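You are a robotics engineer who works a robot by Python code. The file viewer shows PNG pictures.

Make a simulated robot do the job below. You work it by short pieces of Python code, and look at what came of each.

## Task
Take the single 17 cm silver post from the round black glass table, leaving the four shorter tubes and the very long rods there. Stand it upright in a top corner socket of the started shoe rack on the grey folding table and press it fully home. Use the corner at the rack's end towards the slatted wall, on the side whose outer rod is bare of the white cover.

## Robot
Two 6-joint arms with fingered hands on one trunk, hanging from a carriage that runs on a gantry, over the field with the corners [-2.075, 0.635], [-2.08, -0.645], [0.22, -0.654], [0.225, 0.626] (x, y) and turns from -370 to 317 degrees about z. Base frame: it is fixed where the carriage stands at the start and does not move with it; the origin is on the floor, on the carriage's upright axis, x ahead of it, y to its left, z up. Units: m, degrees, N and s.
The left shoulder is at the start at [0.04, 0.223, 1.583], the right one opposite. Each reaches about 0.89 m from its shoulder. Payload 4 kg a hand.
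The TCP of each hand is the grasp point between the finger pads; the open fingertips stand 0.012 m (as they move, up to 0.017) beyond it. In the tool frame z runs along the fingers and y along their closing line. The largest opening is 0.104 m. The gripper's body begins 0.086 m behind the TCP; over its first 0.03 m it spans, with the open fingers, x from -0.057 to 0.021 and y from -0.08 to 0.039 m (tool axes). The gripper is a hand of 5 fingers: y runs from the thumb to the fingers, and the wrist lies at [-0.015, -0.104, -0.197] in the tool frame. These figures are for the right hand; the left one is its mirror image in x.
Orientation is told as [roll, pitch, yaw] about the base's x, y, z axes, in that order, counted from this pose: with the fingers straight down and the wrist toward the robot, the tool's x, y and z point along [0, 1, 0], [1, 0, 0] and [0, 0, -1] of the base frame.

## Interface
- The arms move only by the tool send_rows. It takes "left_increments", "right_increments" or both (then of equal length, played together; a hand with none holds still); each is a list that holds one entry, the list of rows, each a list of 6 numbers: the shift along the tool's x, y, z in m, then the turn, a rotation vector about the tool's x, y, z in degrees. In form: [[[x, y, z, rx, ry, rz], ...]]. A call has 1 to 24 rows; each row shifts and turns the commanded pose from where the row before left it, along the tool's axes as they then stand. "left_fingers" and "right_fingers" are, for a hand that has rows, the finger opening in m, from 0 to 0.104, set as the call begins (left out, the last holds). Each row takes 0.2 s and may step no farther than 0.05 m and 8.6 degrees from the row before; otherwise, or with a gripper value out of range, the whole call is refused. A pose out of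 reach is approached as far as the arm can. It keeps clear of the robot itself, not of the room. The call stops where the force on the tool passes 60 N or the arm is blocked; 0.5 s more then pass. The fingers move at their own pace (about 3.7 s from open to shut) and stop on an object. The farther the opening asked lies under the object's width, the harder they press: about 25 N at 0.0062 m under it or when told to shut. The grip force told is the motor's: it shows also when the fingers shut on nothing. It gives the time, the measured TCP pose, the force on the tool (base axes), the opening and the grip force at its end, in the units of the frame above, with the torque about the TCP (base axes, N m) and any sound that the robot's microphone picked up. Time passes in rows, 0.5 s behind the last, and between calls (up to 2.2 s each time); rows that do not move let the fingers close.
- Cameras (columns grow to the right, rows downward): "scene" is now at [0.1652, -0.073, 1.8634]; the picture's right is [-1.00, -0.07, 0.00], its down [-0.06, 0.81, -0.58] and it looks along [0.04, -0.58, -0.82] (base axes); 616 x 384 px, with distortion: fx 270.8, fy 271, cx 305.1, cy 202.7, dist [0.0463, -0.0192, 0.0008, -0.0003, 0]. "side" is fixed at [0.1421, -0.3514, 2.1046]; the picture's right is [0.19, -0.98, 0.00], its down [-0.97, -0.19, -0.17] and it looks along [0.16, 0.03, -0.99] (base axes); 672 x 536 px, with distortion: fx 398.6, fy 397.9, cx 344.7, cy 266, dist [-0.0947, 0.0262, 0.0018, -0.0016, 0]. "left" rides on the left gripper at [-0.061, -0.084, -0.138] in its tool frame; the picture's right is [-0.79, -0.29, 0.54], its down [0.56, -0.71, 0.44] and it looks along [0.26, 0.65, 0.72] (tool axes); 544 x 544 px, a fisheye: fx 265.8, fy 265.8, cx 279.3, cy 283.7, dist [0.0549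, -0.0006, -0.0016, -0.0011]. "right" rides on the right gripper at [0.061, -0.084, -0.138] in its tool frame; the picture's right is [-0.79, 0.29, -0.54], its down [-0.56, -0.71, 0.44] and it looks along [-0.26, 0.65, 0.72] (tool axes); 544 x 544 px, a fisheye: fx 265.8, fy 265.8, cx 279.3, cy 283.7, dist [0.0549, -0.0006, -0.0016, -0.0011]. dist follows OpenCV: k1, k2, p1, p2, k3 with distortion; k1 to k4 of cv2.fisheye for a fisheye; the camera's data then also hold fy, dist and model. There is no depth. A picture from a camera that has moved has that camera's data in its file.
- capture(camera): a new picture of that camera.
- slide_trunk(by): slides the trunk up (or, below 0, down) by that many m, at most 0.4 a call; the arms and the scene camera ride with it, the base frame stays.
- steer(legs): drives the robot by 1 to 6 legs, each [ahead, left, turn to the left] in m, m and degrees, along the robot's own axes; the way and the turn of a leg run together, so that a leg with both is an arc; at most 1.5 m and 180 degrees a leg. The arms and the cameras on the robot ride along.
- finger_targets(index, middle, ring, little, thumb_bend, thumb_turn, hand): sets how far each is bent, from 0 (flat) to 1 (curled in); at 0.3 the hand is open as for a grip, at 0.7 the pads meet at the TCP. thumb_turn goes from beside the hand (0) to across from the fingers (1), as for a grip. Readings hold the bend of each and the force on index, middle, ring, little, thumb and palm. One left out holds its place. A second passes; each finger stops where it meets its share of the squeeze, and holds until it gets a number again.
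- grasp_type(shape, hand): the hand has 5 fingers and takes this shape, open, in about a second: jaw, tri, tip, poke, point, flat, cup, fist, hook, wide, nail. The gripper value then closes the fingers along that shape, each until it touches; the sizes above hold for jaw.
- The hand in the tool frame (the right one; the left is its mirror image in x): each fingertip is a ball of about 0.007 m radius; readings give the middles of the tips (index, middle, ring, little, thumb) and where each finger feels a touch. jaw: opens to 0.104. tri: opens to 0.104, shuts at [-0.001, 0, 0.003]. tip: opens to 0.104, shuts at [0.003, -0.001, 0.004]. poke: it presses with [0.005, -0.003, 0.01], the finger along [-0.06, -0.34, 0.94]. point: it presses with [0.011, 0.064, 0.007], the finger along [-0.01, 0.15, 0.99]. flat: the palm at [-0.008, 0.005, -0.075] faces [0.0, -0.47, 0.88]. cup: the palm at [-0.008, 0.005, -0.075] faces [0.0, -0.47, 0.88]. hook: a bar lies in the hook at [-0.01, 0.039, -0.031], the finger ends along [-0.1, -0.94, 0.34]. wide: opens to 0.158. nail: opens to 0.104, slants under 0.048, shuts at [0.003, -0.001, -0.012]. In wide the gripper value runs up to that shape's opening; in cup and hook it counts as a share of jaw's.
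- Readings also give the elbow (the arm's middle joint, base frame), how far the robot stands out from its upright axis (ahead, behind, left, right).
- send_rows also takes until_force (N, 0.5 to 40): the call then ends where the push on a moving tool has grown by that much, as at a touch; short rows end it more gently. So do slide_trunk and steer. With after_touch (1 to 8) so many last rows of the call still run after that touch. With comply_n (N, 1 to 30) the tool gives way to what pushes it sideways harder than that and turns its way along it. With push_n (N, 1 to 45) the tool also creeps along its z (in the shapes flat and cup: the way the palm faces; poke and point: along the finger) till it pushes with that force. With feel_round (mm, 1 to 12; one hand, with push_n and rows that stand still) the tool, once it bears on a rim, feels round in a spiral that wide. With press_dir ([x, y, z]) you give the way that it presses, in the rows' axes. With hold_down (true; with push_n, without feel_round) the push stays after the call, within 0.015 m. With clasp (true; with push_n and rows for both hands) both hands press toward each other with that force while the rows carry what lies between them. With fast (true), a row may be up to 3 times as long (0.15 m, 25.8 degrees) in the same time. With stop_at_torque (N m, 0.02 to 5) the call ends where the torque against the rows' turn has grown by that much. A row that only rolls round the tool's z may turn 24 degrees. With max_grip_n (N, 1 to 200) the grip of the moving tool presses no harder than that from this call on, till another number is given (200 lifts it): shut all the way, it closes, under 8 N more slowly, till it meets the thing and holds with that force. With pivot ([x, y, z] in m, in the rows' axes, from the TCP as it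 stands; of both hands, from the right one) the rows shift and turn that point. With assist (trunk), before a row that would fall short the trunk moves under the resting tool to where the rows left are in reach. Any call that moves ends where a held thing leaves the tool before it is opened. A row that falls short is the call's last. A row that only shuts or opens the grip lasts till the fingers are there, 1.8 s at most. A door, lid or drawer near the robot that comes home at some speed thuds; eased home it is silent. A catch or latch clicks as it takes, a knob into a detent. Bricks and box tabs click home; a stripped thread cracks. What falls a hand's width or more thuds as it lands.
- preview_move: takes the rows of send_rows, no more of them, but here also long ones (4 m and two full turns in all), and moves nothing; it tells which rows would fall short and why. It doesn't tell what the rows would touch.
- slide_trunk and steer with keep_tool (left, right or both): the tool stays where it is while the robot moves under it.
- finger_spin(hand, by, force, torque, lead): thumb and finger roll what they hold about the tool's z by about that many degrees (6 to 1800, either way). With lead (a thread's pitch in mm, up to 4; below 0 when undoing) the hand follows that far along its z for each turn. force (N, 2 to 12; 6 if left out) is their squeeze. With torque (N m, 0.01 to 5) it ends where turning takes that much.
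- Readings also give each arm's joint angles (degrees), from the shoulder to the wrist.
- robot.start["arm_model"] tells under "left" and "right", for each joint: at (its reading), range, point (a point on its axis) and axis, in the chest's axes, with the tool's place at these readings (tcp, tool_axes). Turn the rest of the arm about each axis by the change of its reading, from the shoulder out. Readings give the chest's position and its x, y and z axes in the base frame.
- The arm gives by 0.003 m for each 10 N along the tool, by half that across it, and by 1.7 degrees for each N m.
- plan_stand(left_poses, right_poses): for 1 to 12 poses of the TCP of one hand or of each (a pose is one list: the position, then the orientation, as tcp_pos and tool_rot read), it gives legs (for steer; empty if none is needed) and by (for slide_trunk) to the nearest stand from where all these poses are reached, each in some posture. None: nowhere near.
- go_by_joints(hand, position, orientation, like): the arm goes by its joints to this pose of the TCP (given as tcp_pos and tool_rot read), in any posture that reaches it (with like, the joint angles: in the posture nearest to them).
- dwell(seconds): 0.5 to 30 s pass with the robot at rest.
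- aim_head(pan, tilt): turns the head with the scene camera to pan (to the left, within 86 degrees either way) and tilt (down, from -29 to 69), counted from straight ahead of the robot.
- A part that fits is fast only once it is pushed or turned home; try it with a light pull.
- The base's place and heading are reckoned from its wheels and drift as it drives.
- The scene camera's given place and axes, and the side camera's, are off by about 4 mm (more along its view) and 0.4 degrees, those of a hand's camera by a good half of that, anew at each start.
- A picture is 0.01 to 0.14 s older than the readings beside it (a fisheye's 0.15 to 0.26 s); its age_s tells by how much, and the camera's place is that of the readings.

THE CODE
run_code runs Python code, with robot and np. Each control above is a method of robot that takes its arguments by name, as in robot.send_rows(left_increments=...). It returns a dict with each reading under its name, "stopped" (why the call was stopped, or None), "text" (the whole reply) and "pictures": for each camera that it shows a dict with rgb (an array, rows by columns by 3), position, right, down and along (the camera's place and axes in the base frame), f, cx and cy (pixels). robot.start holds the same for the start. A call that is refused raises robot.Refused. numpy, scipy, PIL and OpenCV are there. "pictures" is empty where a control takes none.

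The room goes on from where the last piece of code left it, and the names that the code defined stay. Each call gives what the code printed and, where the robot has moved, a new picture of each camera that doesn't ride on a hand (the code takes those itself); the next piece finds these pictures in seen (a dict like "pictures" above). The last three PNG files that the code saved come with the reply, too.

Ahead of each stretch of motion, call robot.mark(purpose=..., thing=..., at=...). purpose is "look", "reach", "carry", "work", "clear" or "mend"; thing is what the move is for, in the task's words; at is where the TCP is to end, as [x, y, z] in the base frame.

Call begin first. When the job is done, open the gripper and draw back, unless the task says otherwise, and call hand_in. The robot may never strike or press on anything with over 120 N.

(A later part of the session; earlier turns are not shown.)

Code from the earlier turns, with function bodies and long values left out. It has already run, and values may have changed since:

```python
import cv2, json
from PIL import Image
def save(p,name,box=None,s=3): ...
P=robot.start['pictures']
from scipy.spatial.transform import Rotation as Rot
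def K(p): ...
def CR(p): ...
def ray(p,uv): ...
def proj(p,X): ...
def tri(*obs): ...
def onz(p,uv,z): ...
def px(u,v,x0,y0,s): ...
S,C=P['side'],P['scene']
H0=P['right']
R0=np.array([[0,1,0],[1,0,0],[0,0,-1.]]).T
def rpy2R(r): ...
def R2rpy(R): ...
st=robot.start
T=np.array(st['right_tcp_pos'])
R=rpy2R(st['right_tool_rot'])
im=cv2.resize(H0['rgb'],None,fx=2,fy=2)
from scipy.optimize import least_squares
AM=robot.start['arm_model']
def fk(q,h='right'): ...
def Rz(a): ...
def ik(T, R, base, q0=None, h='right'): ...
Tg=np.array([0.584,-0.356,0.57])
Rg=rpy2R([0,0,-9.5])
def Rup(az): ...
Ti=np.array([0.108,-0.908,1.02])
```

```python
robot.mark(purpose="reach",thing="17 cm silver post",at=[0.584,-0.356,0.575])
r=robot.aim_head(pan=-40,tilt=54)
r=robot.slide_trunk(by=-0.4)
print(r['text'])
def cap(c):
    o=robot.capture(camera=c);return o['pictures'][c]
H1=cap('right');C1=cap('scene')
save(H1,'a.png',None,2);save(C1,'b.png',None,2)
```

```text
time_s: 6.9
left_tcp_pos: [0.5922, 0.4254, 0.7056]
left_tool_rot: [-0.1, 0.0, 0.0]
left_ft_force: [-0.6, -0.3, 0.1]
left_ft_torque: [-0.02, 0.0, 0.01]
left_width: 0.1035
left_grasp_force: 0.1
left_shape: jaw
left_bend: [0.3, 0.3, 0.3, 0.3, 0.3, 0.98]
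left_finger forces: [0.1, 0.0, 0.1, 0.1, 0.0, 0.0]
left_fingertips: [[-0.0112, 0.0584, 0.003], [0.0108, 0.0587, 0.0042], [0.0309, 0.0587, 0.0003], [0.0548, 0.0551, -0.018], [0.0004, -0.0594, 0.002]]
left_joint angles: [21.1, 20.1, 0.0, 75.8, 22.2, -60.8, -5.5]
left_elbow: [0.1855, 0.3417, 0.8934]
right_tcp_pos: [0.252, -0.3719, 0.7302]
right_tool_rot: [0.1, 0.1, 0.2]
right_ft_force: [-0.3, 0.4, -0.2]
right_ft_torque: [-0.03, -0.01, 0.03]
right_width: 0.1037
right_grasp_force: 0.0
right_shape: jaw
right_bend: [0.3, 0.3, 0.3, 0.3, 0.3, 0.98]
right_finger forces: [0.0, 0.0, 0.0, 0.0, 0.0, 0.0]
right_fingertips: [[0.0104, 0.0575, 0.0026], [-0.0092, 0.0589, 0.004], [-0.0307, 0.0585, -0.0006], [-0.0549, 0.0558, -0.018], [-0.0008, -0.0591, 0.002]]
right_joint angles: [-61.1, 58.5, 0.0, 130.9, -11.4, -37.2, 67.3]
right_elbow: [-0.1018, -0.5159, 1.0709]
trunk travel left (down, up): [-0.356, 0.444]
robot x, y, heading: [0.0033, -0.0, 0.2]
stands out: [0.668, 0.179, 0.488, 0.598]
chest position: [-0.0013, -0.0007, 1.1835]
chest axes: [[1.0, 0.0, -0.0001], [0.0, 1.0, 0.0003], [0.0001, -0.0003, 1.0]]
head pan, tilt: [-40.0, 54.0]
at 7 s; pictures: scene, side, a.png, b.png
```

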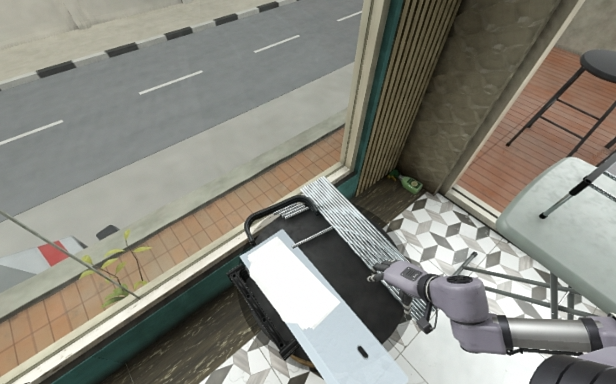

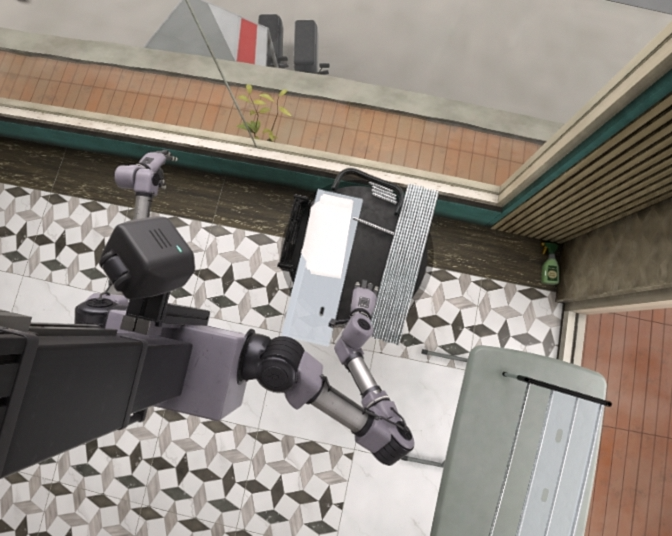

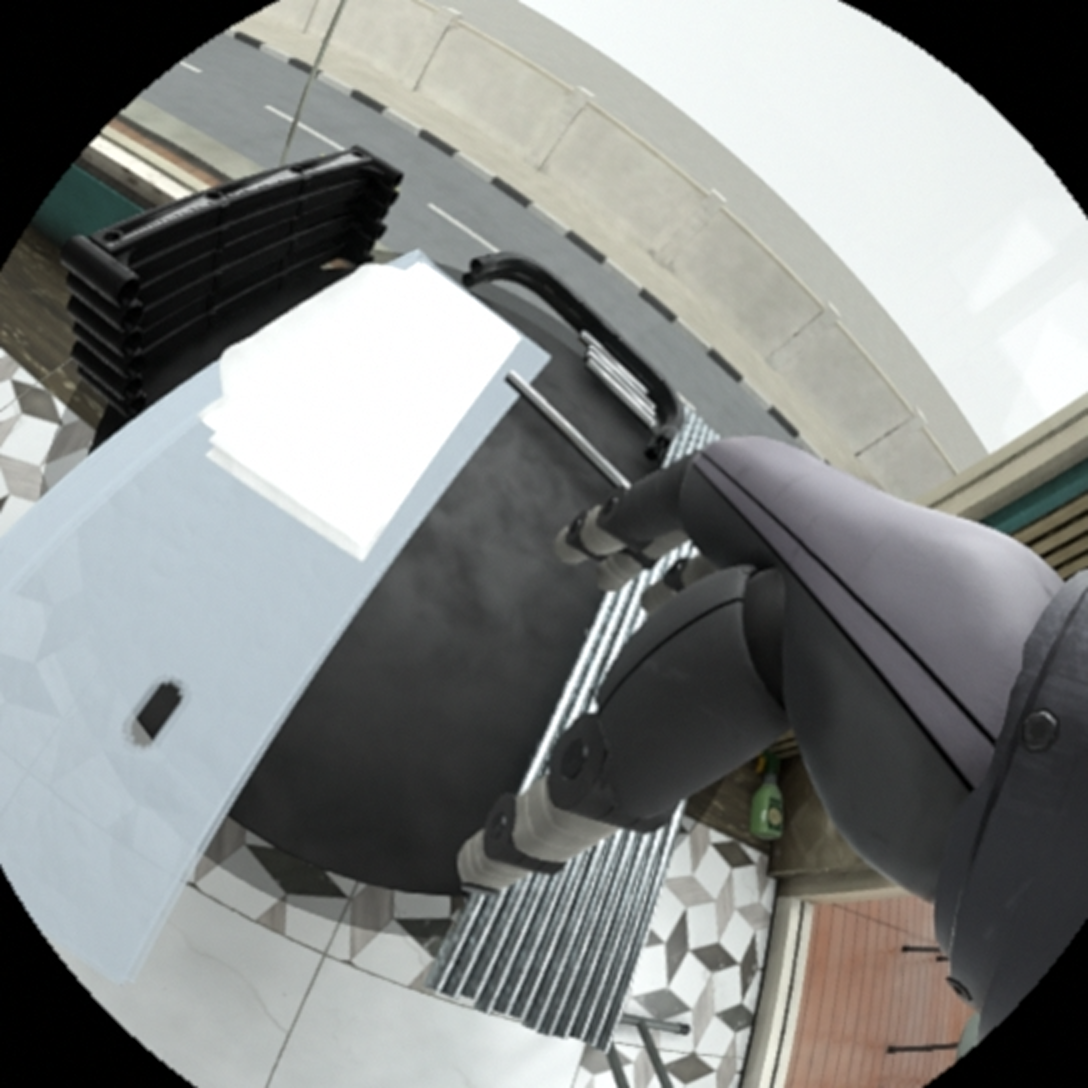

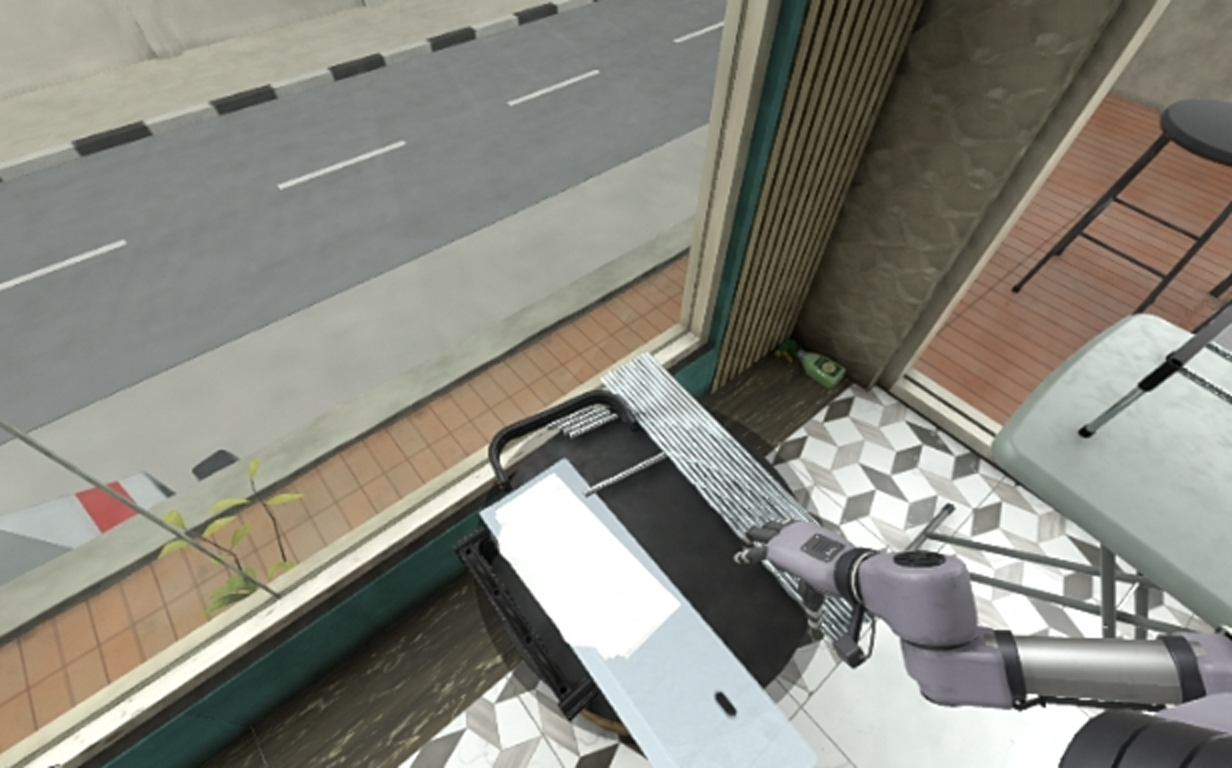

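```python
save(H1,'a.png',(230,160,350,270),8);save(C1,'b.png',(275,195,355,265),12)
print('post L',tri((S,px(417,341,270,150,5)),(H0,px(164,500,170,220,8)),(H1,px(509,376,0,0,2)),(C1,px(587,492,0,0,2))))
print('post L',tri((H0,px(164,500,170,220,8)),(H1,px(509,376,0,0,2))))
print('sheet',tri((H0,px(314,386,170,220,8)),(H1,px(551,356,0,0,2))))
save(C1,'c.png',(526,150,616,230),10)
```

```text
post L (array([ 0.5892, -0.2982,  0.5804]), [np.float64(0.004475170110470227), np.float64(0.0027409987396970516), np.float64(0.0023640728261805142), np.float64(0.005231216237066207)])
post L (array([ 0.5865, -0.2963,  0.5808]), [np.float64(0.00012447223407723338), np.float64(0.0001244722340772794)])
sheet (array([ 0.673 , -0.318 ,  0.5748]), [np.float64(0.0013382824709282921), np.float64(0.0013382824709283075)])
at 7 s; pictures: a.png, b.png, c.png
```

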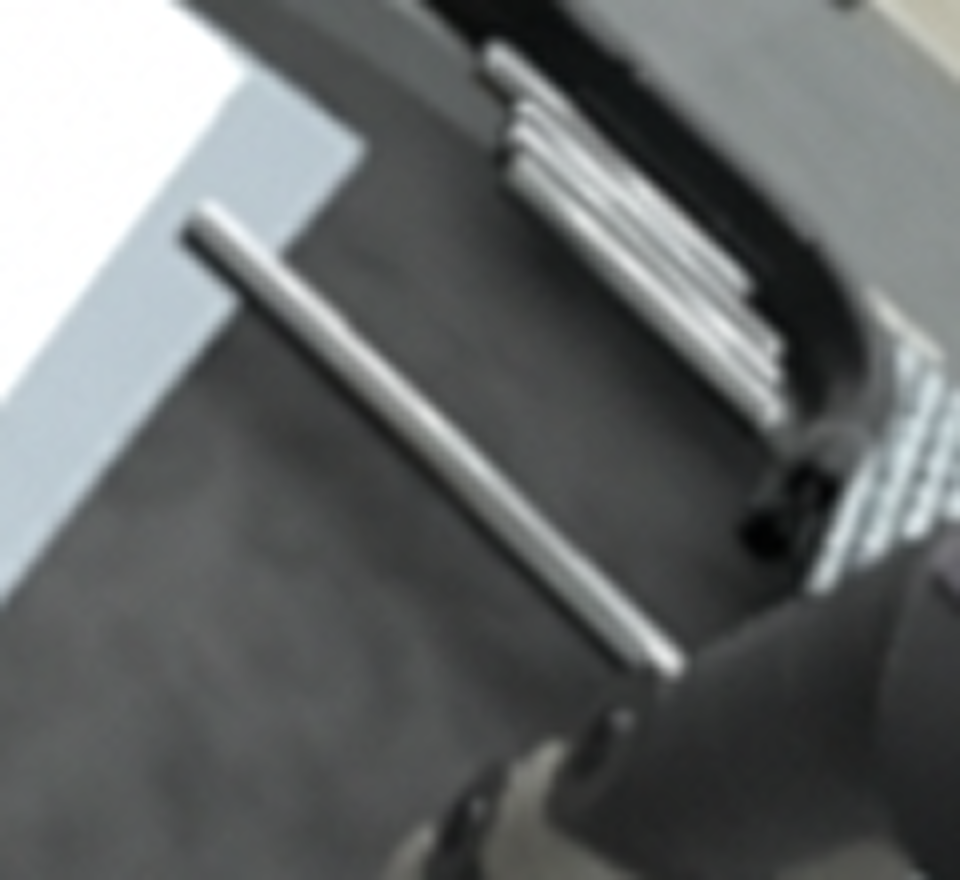

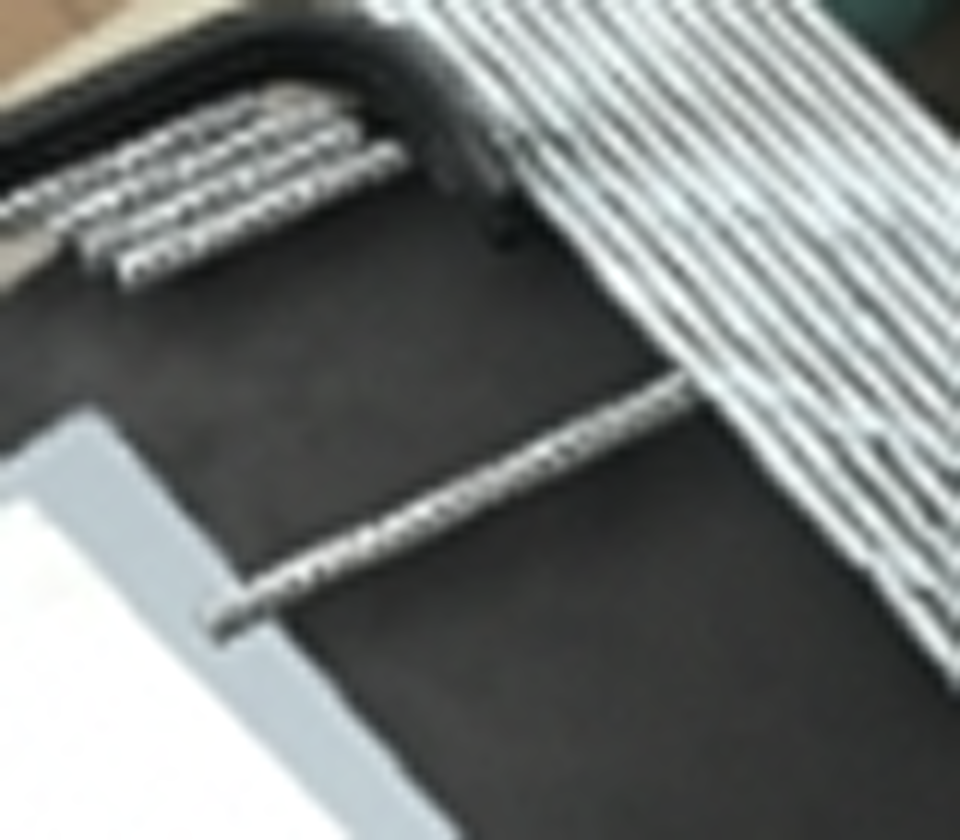

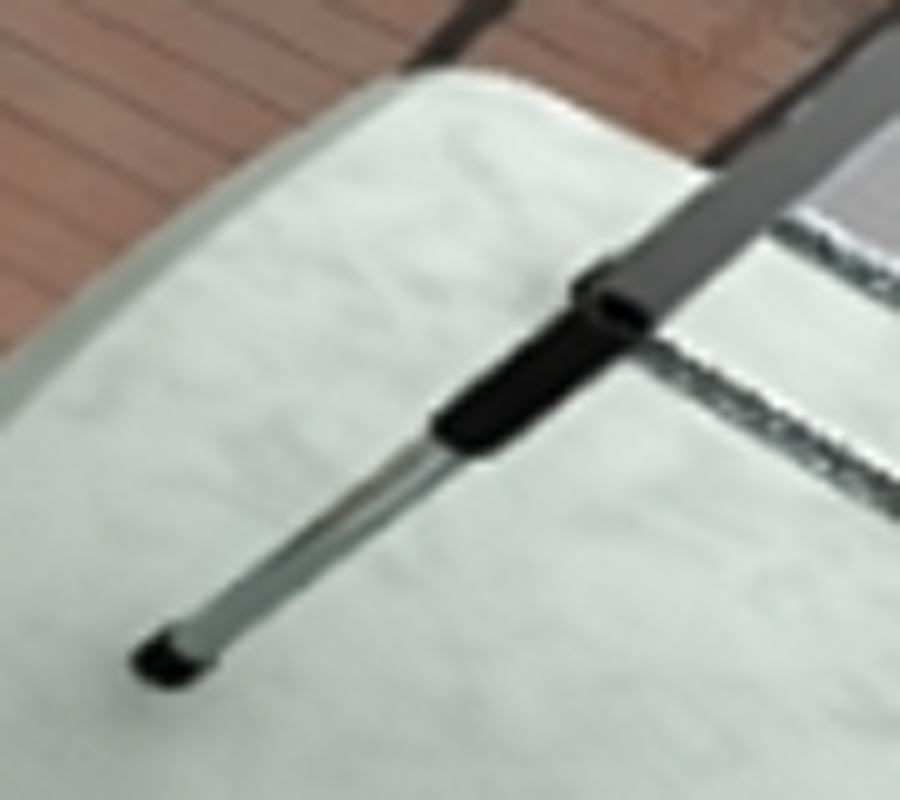

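```python
from scipy.spatial.transform import Slerp
def pose(r): return np.array(r['right_tcp_pos']),rpy2R(r['right_tool_rot'])
def rows_from(ps):
    out=[]
    for (a,A),(b,B) in zip(ps[:-1],ps[1:]):
        out.append([float(v) for v in np.r_[A.T@(b-a),Rot.from_matrix(A.T@B).as_rotvec(degrees=True)]])
    return out
def path(T0,R0_,T1,R1,n,ctrl=None,ease=True):
    sl=Slerp([0,1],Rot.from_matrix([R0_,R1]));ps=[]
    for u in np.linspace(0,1,n+1):
        s=(0.4*u+0.6*(3*u*u-2*u**3)) if ease else u
        s=min(max(s,0),1)
        p=(1-s)*T0+s*T1 if ctrl is None else (1-s)**2*T0+2*s*(1-s)*np.array(ctrl)+s*s*T1
        ps.append((p,sl(s).as_matrix()))
    return ps
def show(r,keys=('stopped','right_tcp_pos','right_tool_rot','right_ft_force','right_ft_torque','right_width','right_grasp_force','right_finger forces','right_fingertips','right_joint angles')):
    print('\n'.join(l for l in r['text'].split('\n') if not l.startswith('left_')))
T,R=pose(r)
Tp=np.array([0.577,-0.354,0.628]);Rg=rpy2R([0,0,-8.5])
rows=rows_from(path(T,R,Tp,Rg,14,ctrl=[0.53,-0.356,0.72]))
pv=robot.preview_move(right_increments=[rows]);print(pv['text'])
```

```text
every row is in reach
right fingertips at the last pose, as now bent (base frame): [[0.636, -0.353, 0.626], [0.634, -0.374, 0.625], [0.631, -0.395, 0.629], [0.623, -0.418, 0.647], [0.519, -0.346, 0.627]]
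at 7 s; pictures: scene, side
```

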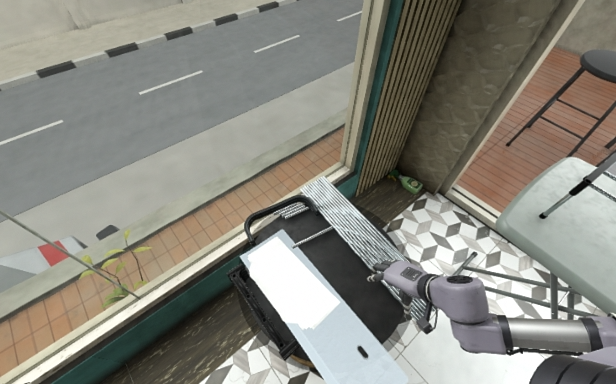

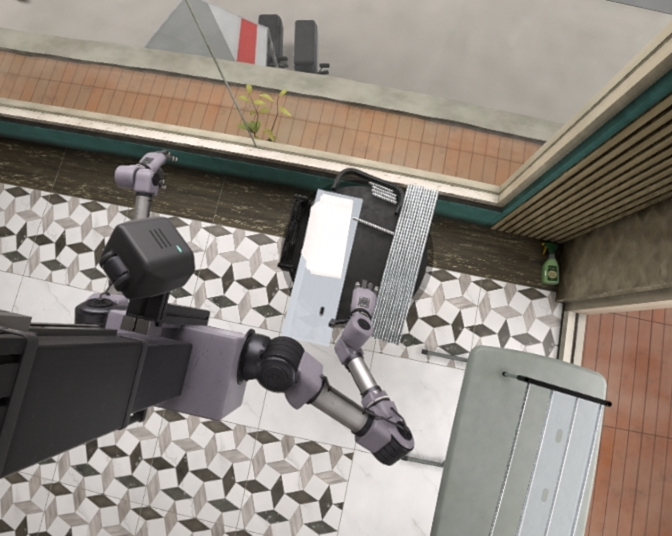

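```python
robot.mark(purpose="reach",thing="17 cm silver post",at=[0.577,-0.354,0.58])
r=robot.send_rows(right_increments=[rows],right_fingers=0.032);show(r)
H2=cap('right');C2=cap('scene')
save(H2,'a.png',None,2);save(C2,'b.png',(275,195,375,295),10)
```

```text
time_s: 10.3
right_tcp_pos: [0.5785, -0.3544, 0.628]
right_tool_rot: [0.0, 0.0, -8.6]
right_ft_force: [0.9, 0.2, -0.3]
right_ft_torque: [0.01, -0.01, 0.02]
right_width: 0.0323
right_grasp_force: 0.1
right_shape: jaw
right_bend: [0.57, 0.58, 0.58, 0.57, 0.57, 1.0]
right_finger forces: [0.0, 0.0, 0.0, 0.1, 0.0, 0.0]
right_fingertips: [[0.0083, 0.0233, 0.0038], [-0.0105, 0.0227, 0.0036], [-0.0276, 0.0231, -0.0001], [-0.0483, 0.0237, -0.0117], [0.0002, -0.0245, 0.0032]]
right_joint angles: [17.0, 8.2, 0.0, 69.8, 3.5, -50.2, 7.4]
right_elbow: [0.173, -0.2721, 0.8658]
right joints allow a turn about the tool's z of: [90.0, -70.0]
trunk travel left (down, up): [-0.356, 0.444]
robot x, y, heading: [0.0033, -0.0, 0.2]
stands out: [0.668, 0.094, 0.487, 0.419]
chest position: [-0.0013, -0.001, 1.1836]
chest axes: [[1.0, 0.0, -0.0001], [0.0, 1.0, 0.0], [0.0001, 0.0, 1.0]]
head pan, tilt: [-40.0, 54.0]
at 10 s; pictures: scene, side, a.png, b.png
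```

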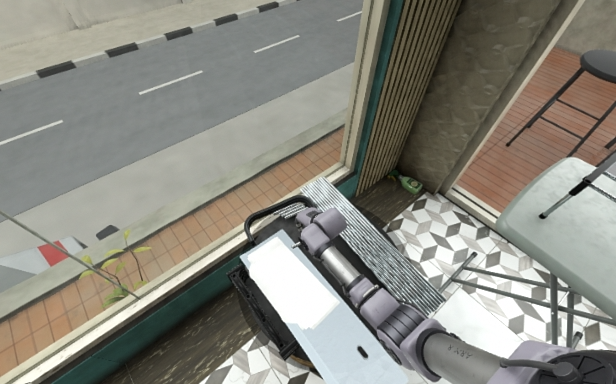

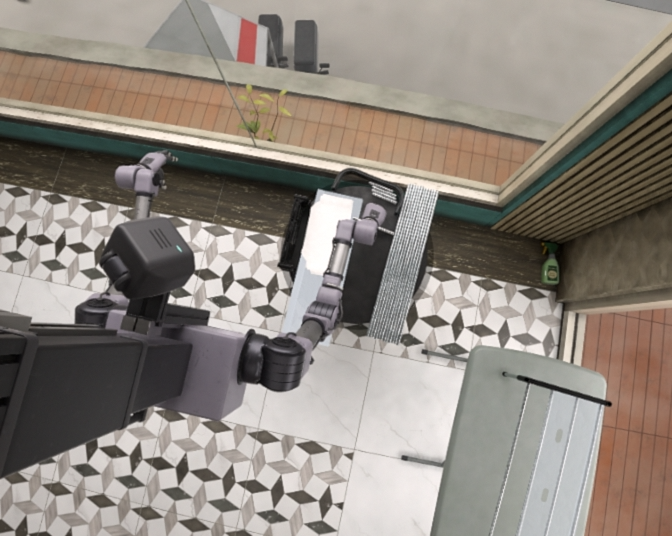

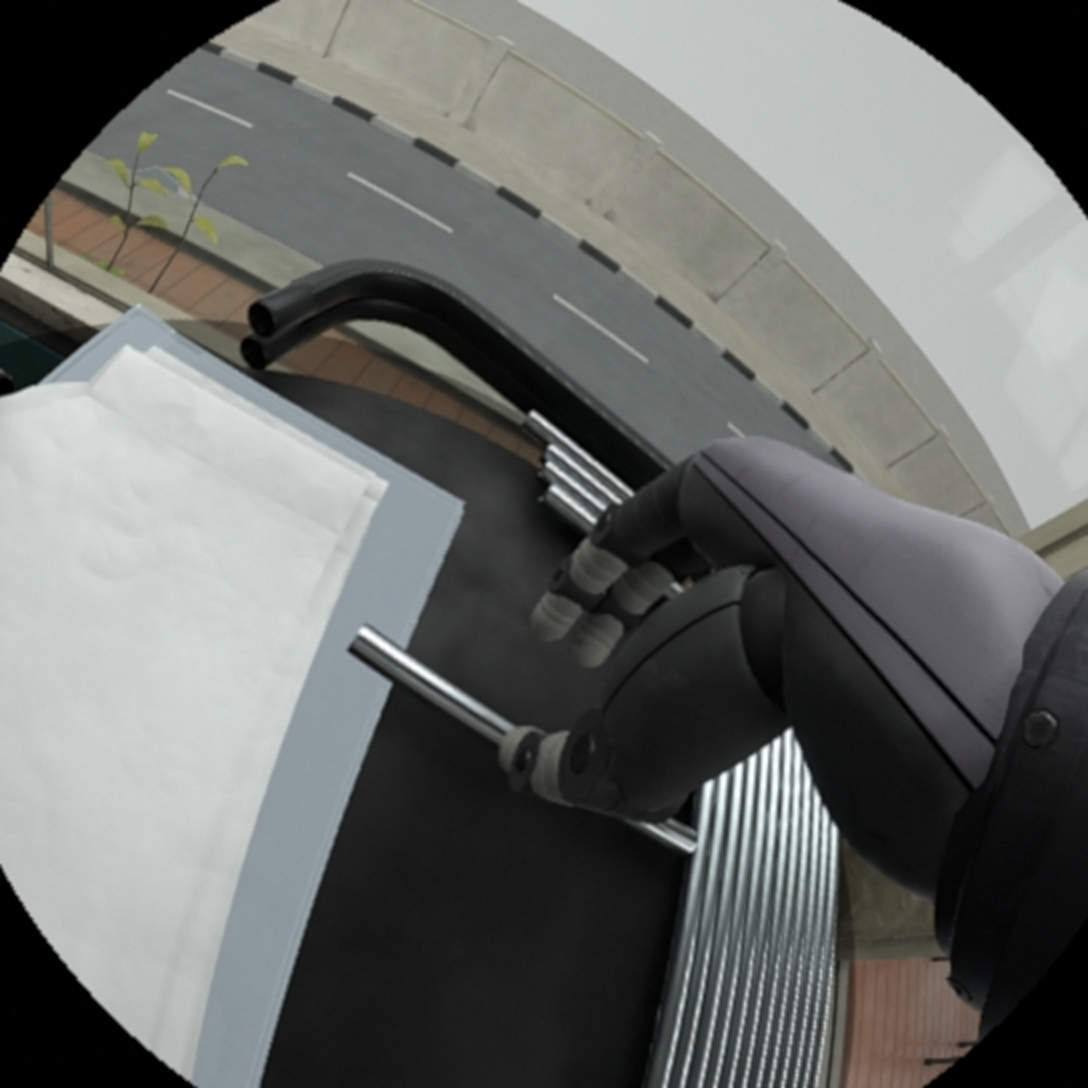

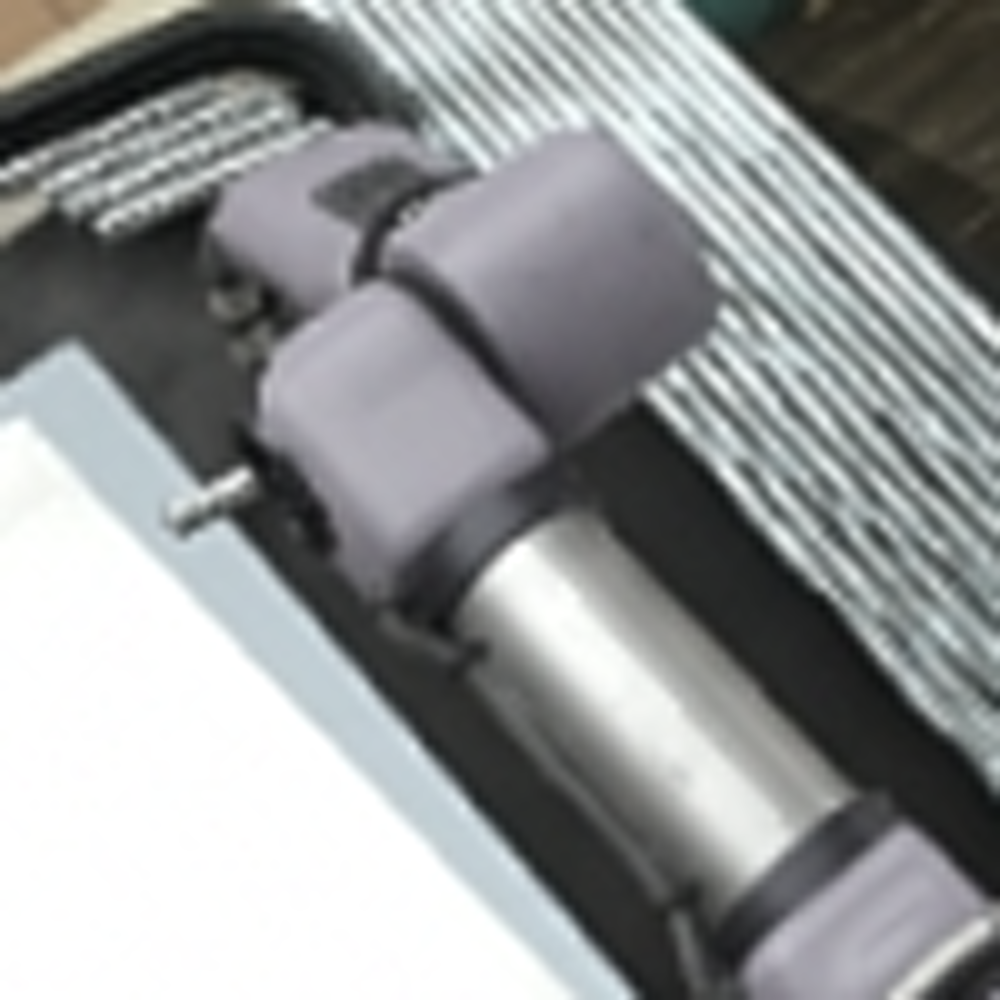

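```python
save(H2,'a.png',(165,300,265,390),10);save(H2,'b.png',(300,385,370,445),14)
L,e=tri((H0,px(164,500,170,220,8)),(H1,px(194,219,230,160,8)),(H2,px(356,637,0,0,2)));print(L,e)
print(tri((H1,px(194,219,230,160,8)),(H2,px(356,637,0,0,2))))
print('sheet',tri((H1,px(367,146,230,160,8)),(H2,px(464,502,0,0,2))))
def plane(p,a,b):
    o,d1=ray(p,a);_,d2=ray(p,b);n=np.cross(d1,d2);return o,n/np.linalg.norm(n)
o1,n1=plane(H1,px(194,219,230,160,8),px(660,670,230,160,8))
o2,n2=plane(H2,px(356,637,0,0,2),px(694,845,0,0,2))
d=np.cross(n1,n2);d/=np.linalg.norm(d);print(d)
o,dd=ray(H2,px(694,845,0,0,2));Rr=o+dd*((o1-o)@n1)/(dd@n1);print(Rr,np.linalg.norm(Rr-L))
print(tri((H0,px(505,810,170,220,8)),(H2,px(694,845,0,0,2))))
```

```text
[ 0.5814 -0.2962  0.5859] [np.float64(0.0017152105145787984), np.float64(0.001479425829577301), np.float64(0.0014657897322500372)]
(array([ 0.5797, -0.296 ,  0.5865]), [np.float64(0.0010936629567533359), np.float64(0.0010936629567533172)])
sheet (array([ 0.6678, -0.3175,  0.5783]), [np.float64(0.0005435348194453168), np.float64(0.0005435348194452753)])
[0.1911 0.9816 0.0033]
[ 0.547  -0.4686  0.585 ] 0.1758485270947246
(array([ 0.5468, -0.4618,  0.5933]), [np.float64(0.002022100238796908), np.float64(0.0020221002387969993)])
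at 10 s; pictures: a.png, b.png
```

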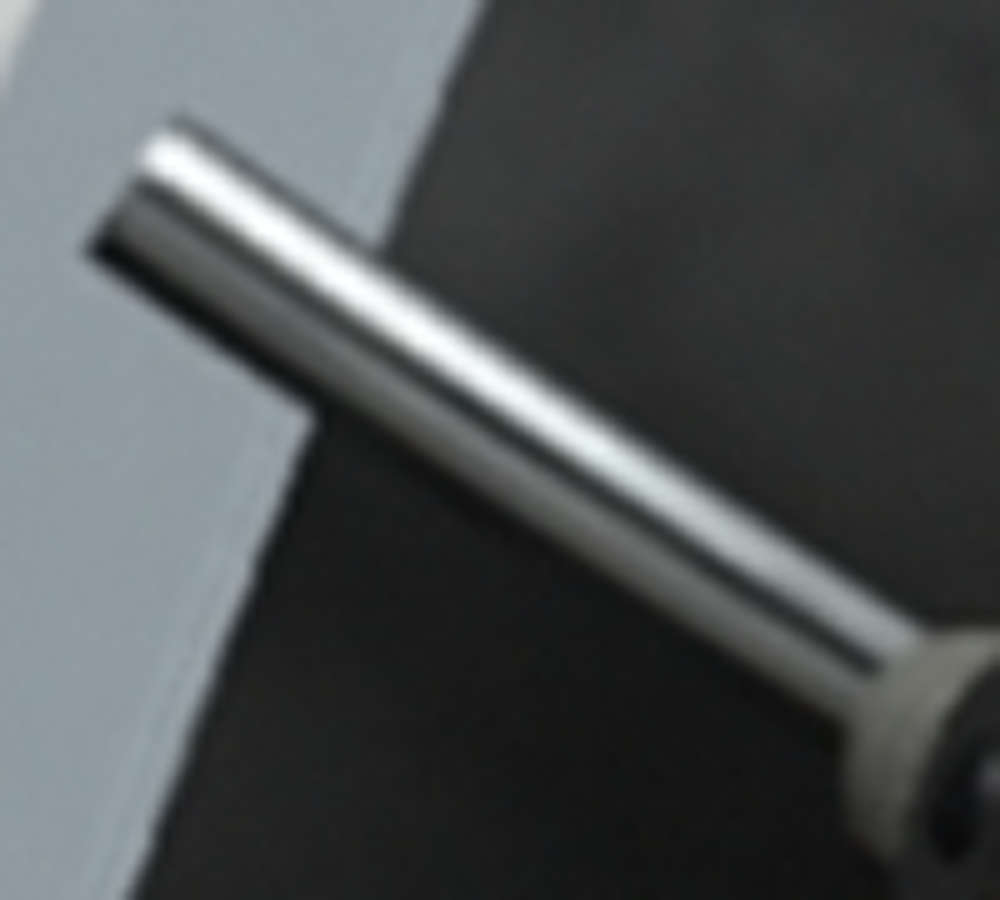

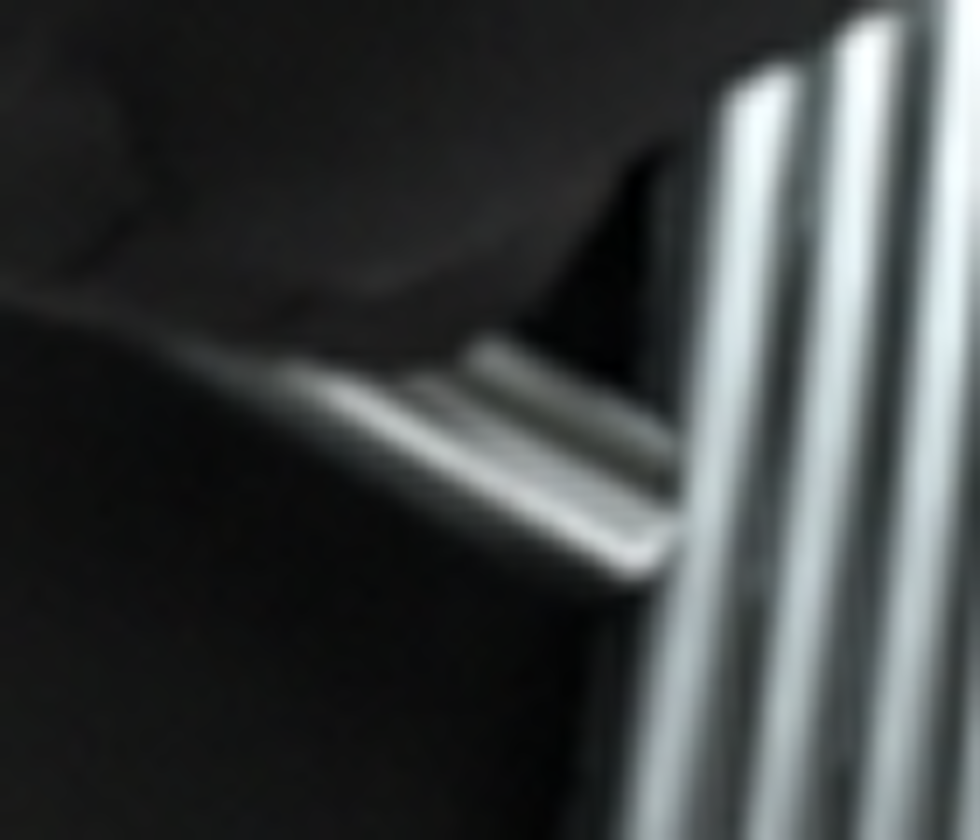

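```python
L=onz(H2,px(132,183,165,300,10),0.586);E=onz(H2,px(650,522,300,385,14),0.586)
ax=(L-E)/np.linalg.norm(L-E);yaw=-np.degrees(np.arctan2(ax[0],ax[1]));print(L,E,np.linalg.norm(L-E),yaw)
Tg=L-0.062*ax;Tg[2]=0.5845;Rg=rpy2R([0,0,yaw]);print(Tg)
T,R=pose(r)
robot.mark(purpose="reach",thing="17 cm silver post",at=[float(v) for v in Tg])
rows=rows_from(path(T,R,Tg,Rg,8,ctrl=[Tg[0],Tg[1],0.615]))
r=robot.send_rows(right_increments=[rows],until_force=4);show(r)
H3=cap('right');save(H3,'a.png',(150,240,390,440),5)
```

```text
[ 0.5805 -0.297   0.586 ] [ 0.547  -0.4665  0.586 ] 0.17277011058600536 -11.177489683640683
[ 0.5684 -0.3578  0.5845]
time_s: 12.8
right_tcp_pos: [0.5679, -0.3577, 0.5924]
right_tool_rot: [0.0, 0.0, -10.8]
right_ft_force: [-0.5, 1.8, 1.0]
right_ft_torque: [0.04, 0.01, 0.02]
right_width: 0.0323
right_grasp_force: 0.0
right_shape: jaw
right_bend: [0.57, 0.58, 0.58, 0.57, 0.57, 1.0]
right_finger forces: [0.8, 0.1, 0.0, 0.0, 0.0, 0.0]
right_fingertips: [[0.0083, 0.0233, 0.0038], [-0.0105, 0.0227, 0.0036], [-0.0276, 0.0231, -0.0001], [-0.0483, 0.0237, -0.0117], [0.0002, -0.0245, 0.0032]]
right_touch: [[0.0122, 0.0237, 0.011], -, -, -, -]
right_joint angles: [16.5, 7.8, 0.0, 63.4, 1.3, -43.5, 10.4]
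right_elbow: [0.1658, -0.271, 0.864]
right joints allow a turn about the tool's z of: [80.0, -60.0]
trunk travel left (down, up): [-0.356, 0.444]
robot x, y, heading: [0.0033, -0.0, 0.2]
stands out: [0.668, 0.094, 0.487, 0.425]
chest position: [-0.001, -0.001, 1.1835]
chest axes: [[1.0, 0.0, 0.0001], [0.0, 1.0, 0.0], [-0.0001, 0.0, 1.0]]
head pan, tilt: [-40.0, 54.0]
stopped in row 8 (right hand): the force on the tool changed by as much as was asked; the commanded pose now lies on the row's line, as far along as the tool got
at 13 s; pictures: scene, side, a.png
```

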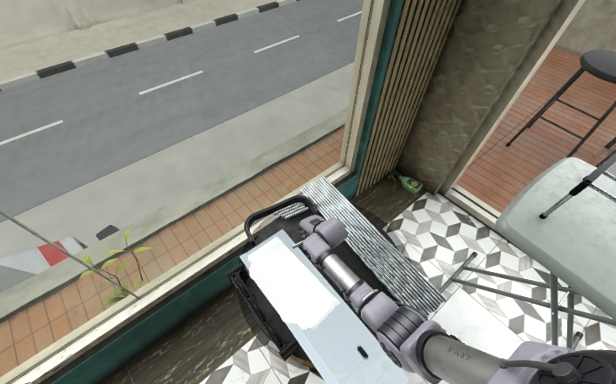

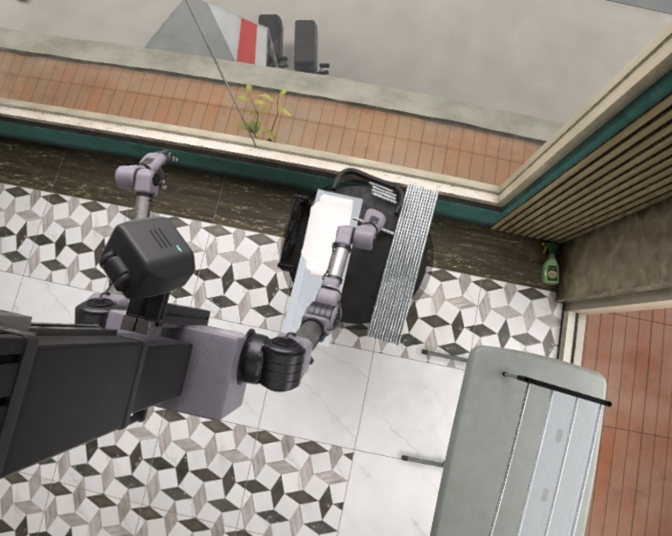

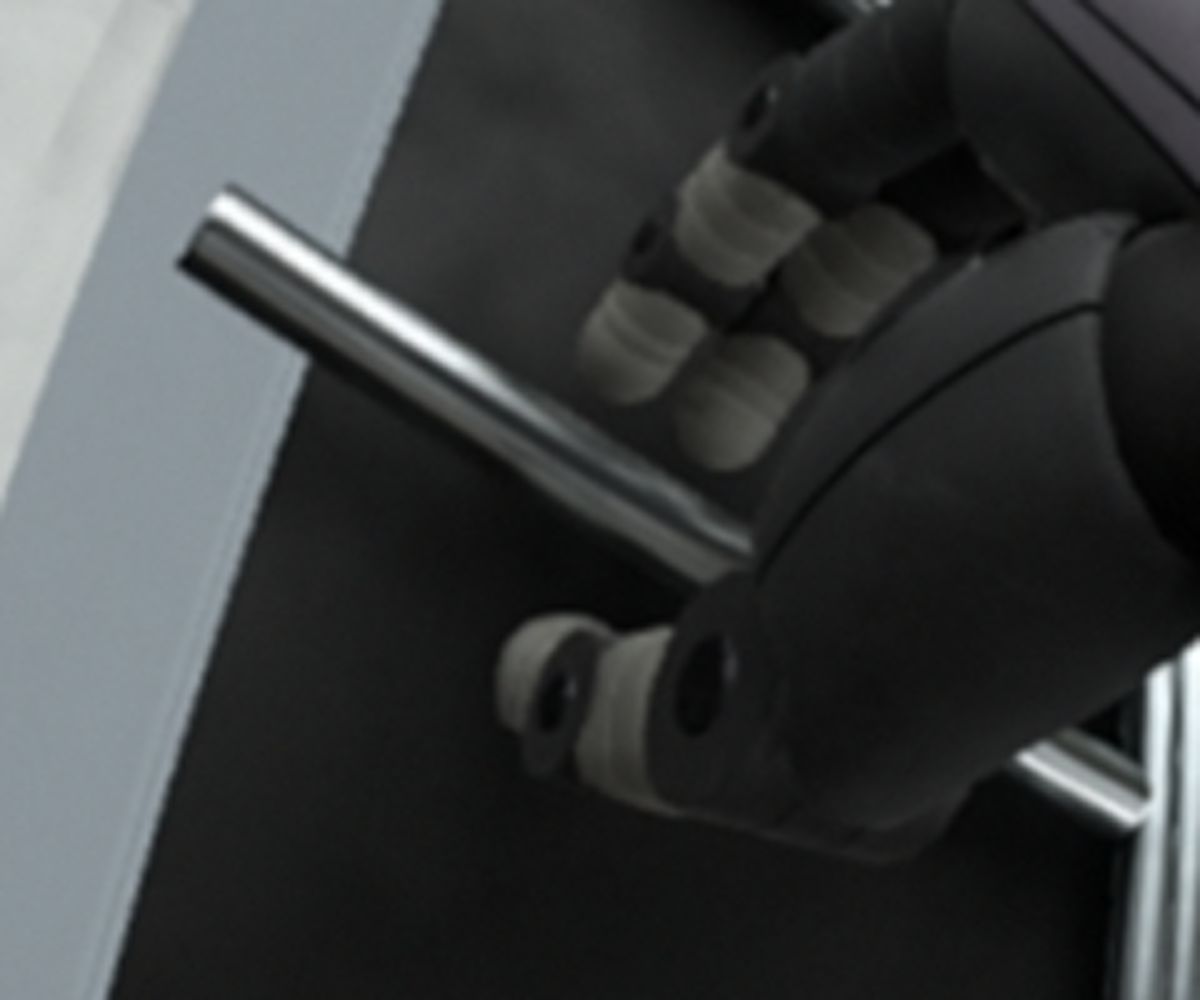

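```python
T,R=pose(r)
for z in (0.586,0.588):
    L=onz(H3,px(203,223,150,240,5),z);E=onz(H3,px(1135,803,150,240,5),z-0.001)
    print(z,R.T@(L-T),R.T@(E-T),np.linalg.norm(L-E))
print(tri((H2,px(132,183,165,300,10)),(H3,px(203,223,150,240,5))))
for t in r['right_fingertips']:
    print((proj(H3,T+R@t)[0]-[150,240]+.5)*5-.5)
```

```text
0.586 [0.0618 0.0018 0.0064] [-0.1145  0.001   0.0074] 0.17622952636802078
0.588 [0.0617 0.0006 0.0044] [-0.1121 -0.0002  0.0054] 0.17382181806530225
(array([ 0.5784, -0.2968,  0.5907]), [np.float64(0.00014760854193794038), np.float64(0.00014760854193785196)])
[607.9488 318.2229]
[711.648  390.6395]
[817.1714 439.6597]
[972.1826 480.2712]
[544.1455 645.1436]
at 13 s; pictures: none, as the robot has not moved
```

```python
robot.mark(purpose="reach",thing="17 cm silver post",at=[float(v) for v in T])
r=robot.send_rows(right_increments=[[[0]*6]*6],right_fingers=0.0,push_n=3);show(r)
H4=cap('right');save(H4,'a.png',(150,240,390,440),5)
```

```text
time_s: 15.4
right_tcp_pos: [0.5678, -0.358, 0.5927]
right_tool_rot: [0.0, 0.0, -10.6]
right_ft_force: [-0.9, -0.1, 2.9]
right_mean force: [-0.19, -0.17, 2.87]
right_ft_torque: [0.01, 0.06, 0.06]
right_width: 0.0041
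right_grasp_force: 24.9
right_shape: jaw
right_bend: [0.68, 0.7, 0.7, 0.71, 0.65, 1.0]
right_finger forces: [14.7, 5.2, 4.4, 0.1, 23.2, 0.0]
right_fingertips: [[0.0066, 0.0078, 0.0054], [-0.0099, 0.0081, 0.0027], [-0.0266, 0.0062, -0.0002], [-0.044, 0.0031, -0.0122], [-0.0004, -0.0132, 0.0021]]
right_touch: [[0.0054, 0.0041, 0.0051], [-0.0099, 0.003, 0.0043], [-0.0257, 0.0019, 0.0025], -, [-0.0003, -0.0086, 0.0038]]
right_joint angles: [16.4, 7.8, 0.0, 63.5, 1.3, -43.6, 10.3]
right_elbow: [0.1658, -0.271, 0.864]
right joints allow a turn about the tool's z of: [80.0, -60.0]
trunk travel left (down, up): [-0.356, 0.444]
robot x, y, heading: [0.0033, -0.0, 0.2]
stands out: [0.668, 0.094, 0.487, 0.424]
chest position: [-0.001, -0.0012, 1.1836]
chest axes: [[1.0, 0.0, 0.0002], [0.0, 1.0, -0.0002], [-0.0002, 0.0002, 1.0]]
head pan, tilt: [-40.0, 54.0]
at 15 s; pictures: scene, side, a.png
```

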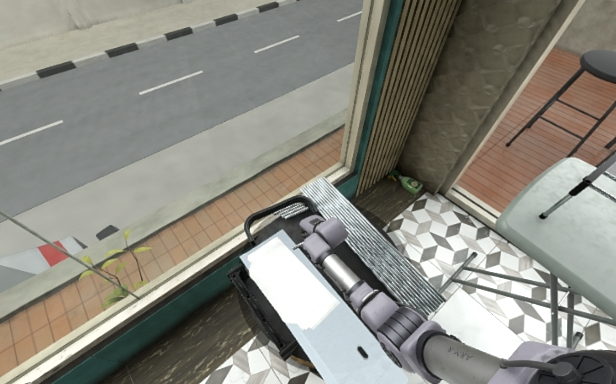

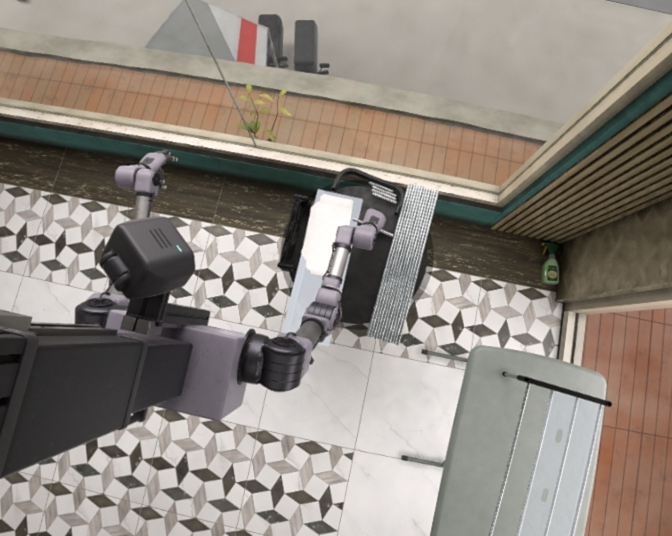

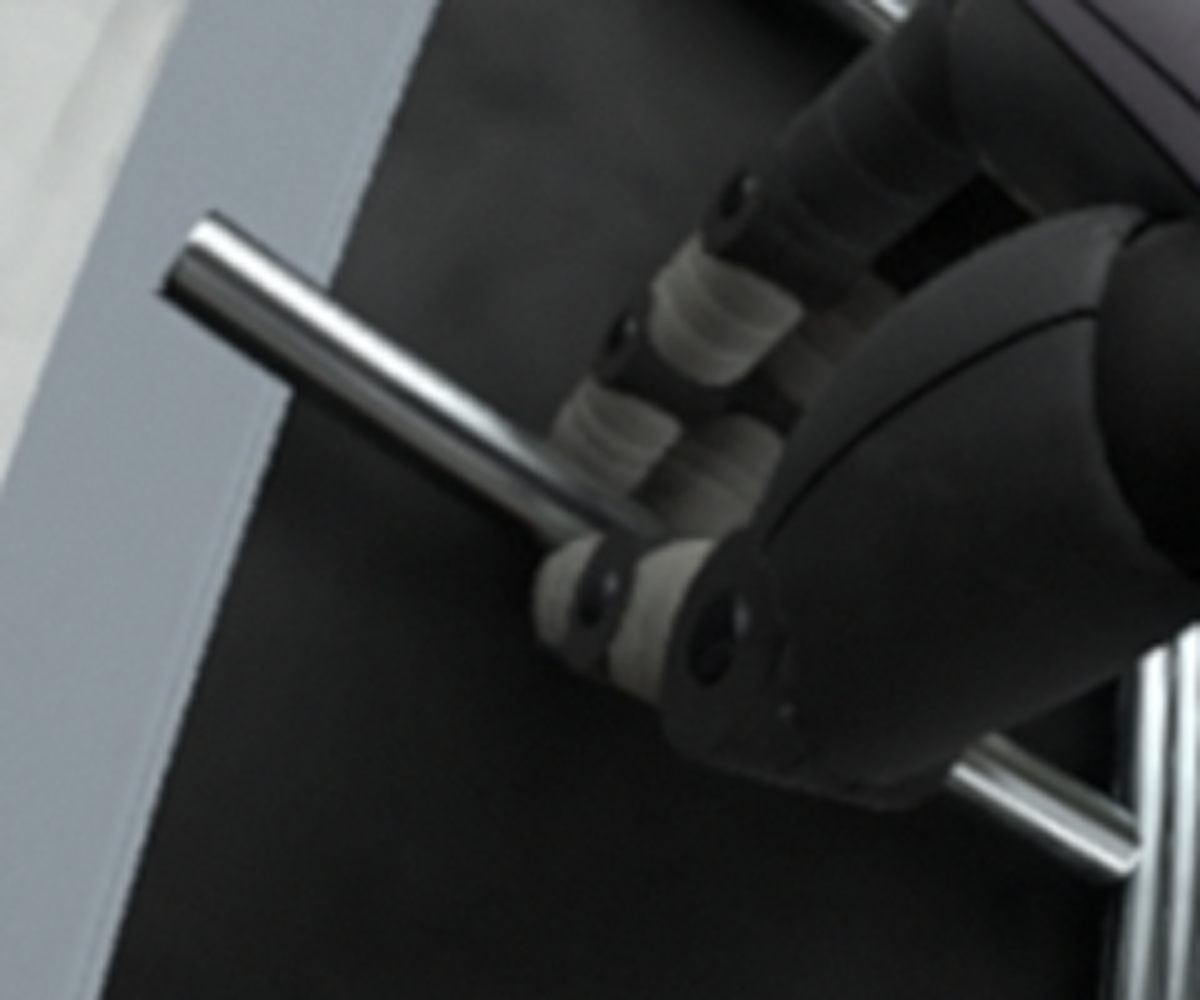

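```python
robot.mark(purpose="carry",thing="17 cm silver post",at=[0.108,-0.908,1.04])
r=robot.send_rows(right_increments=[[[0.0005,0,-0.005,0,0,0],[0.0005,0,-0.008,0,0,0]]+[[0,0,-0.008,0,0,0]]*4]);show(r)
H5=cap('right');save(H5,'a.png',(150,240,390,440),5)
```

```text
time_s: 16.5
right_tcp_pos: [0.5669, -0.3578, 0.6166]
right_tool_rot: [0.1, 0.0, -10.9]
right_ft_force: [-0.1, -0.4, -0.6]
right_ft_torque: [0.0, 0.0, 0.02]
right_width: 0.0001
right_grasp_force: 20.6
right_shape: jaw
right_bend: [0.7, 0.71, 0.72, 0.71, 0.69, 1.0]
right_finger forces: [0.0, 0.1, 0.1, 0.0, 0.0, 0.0]
right_fingertips: [[0.006, 0.0038, 0.0046], [-0.0102, 0.0027, 0.0031], [-0.0263, -0.0012, -0.001], [-0.0441, 0.0038, -0.0118], [-0.0008, -0.0025, -0.0001]]
right_joint angles: [15.3, 8.1, 0.0, 70.0, 1.5, -48.9, 10.7]
right_elbow: [0.158, -0.267, 0.8636]
right joints allow a turn about the tool's z of: [90.0, -70.0]
trunk travel left (down, up): [-0.356, 0.444]
robot x, y, heading: [0.0033, -0.0, 0.2]
stands out: [0.668, 0.094, 0.488, 0.423]
chest position: [-0.0013, -0.001, 1.1836]
chest axes: [[1.0, 0.0, -0.0001], [0.0, 1.0, 0.0], [0.0001, 0.0, 1.0]]
head pan, tilt: [-40.0, 54.0]
stopped in row 4 (right hand): the held thing left the tool; the commanded pose is now the measured one
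at 17 s; pictures: scene, side, a.png
```

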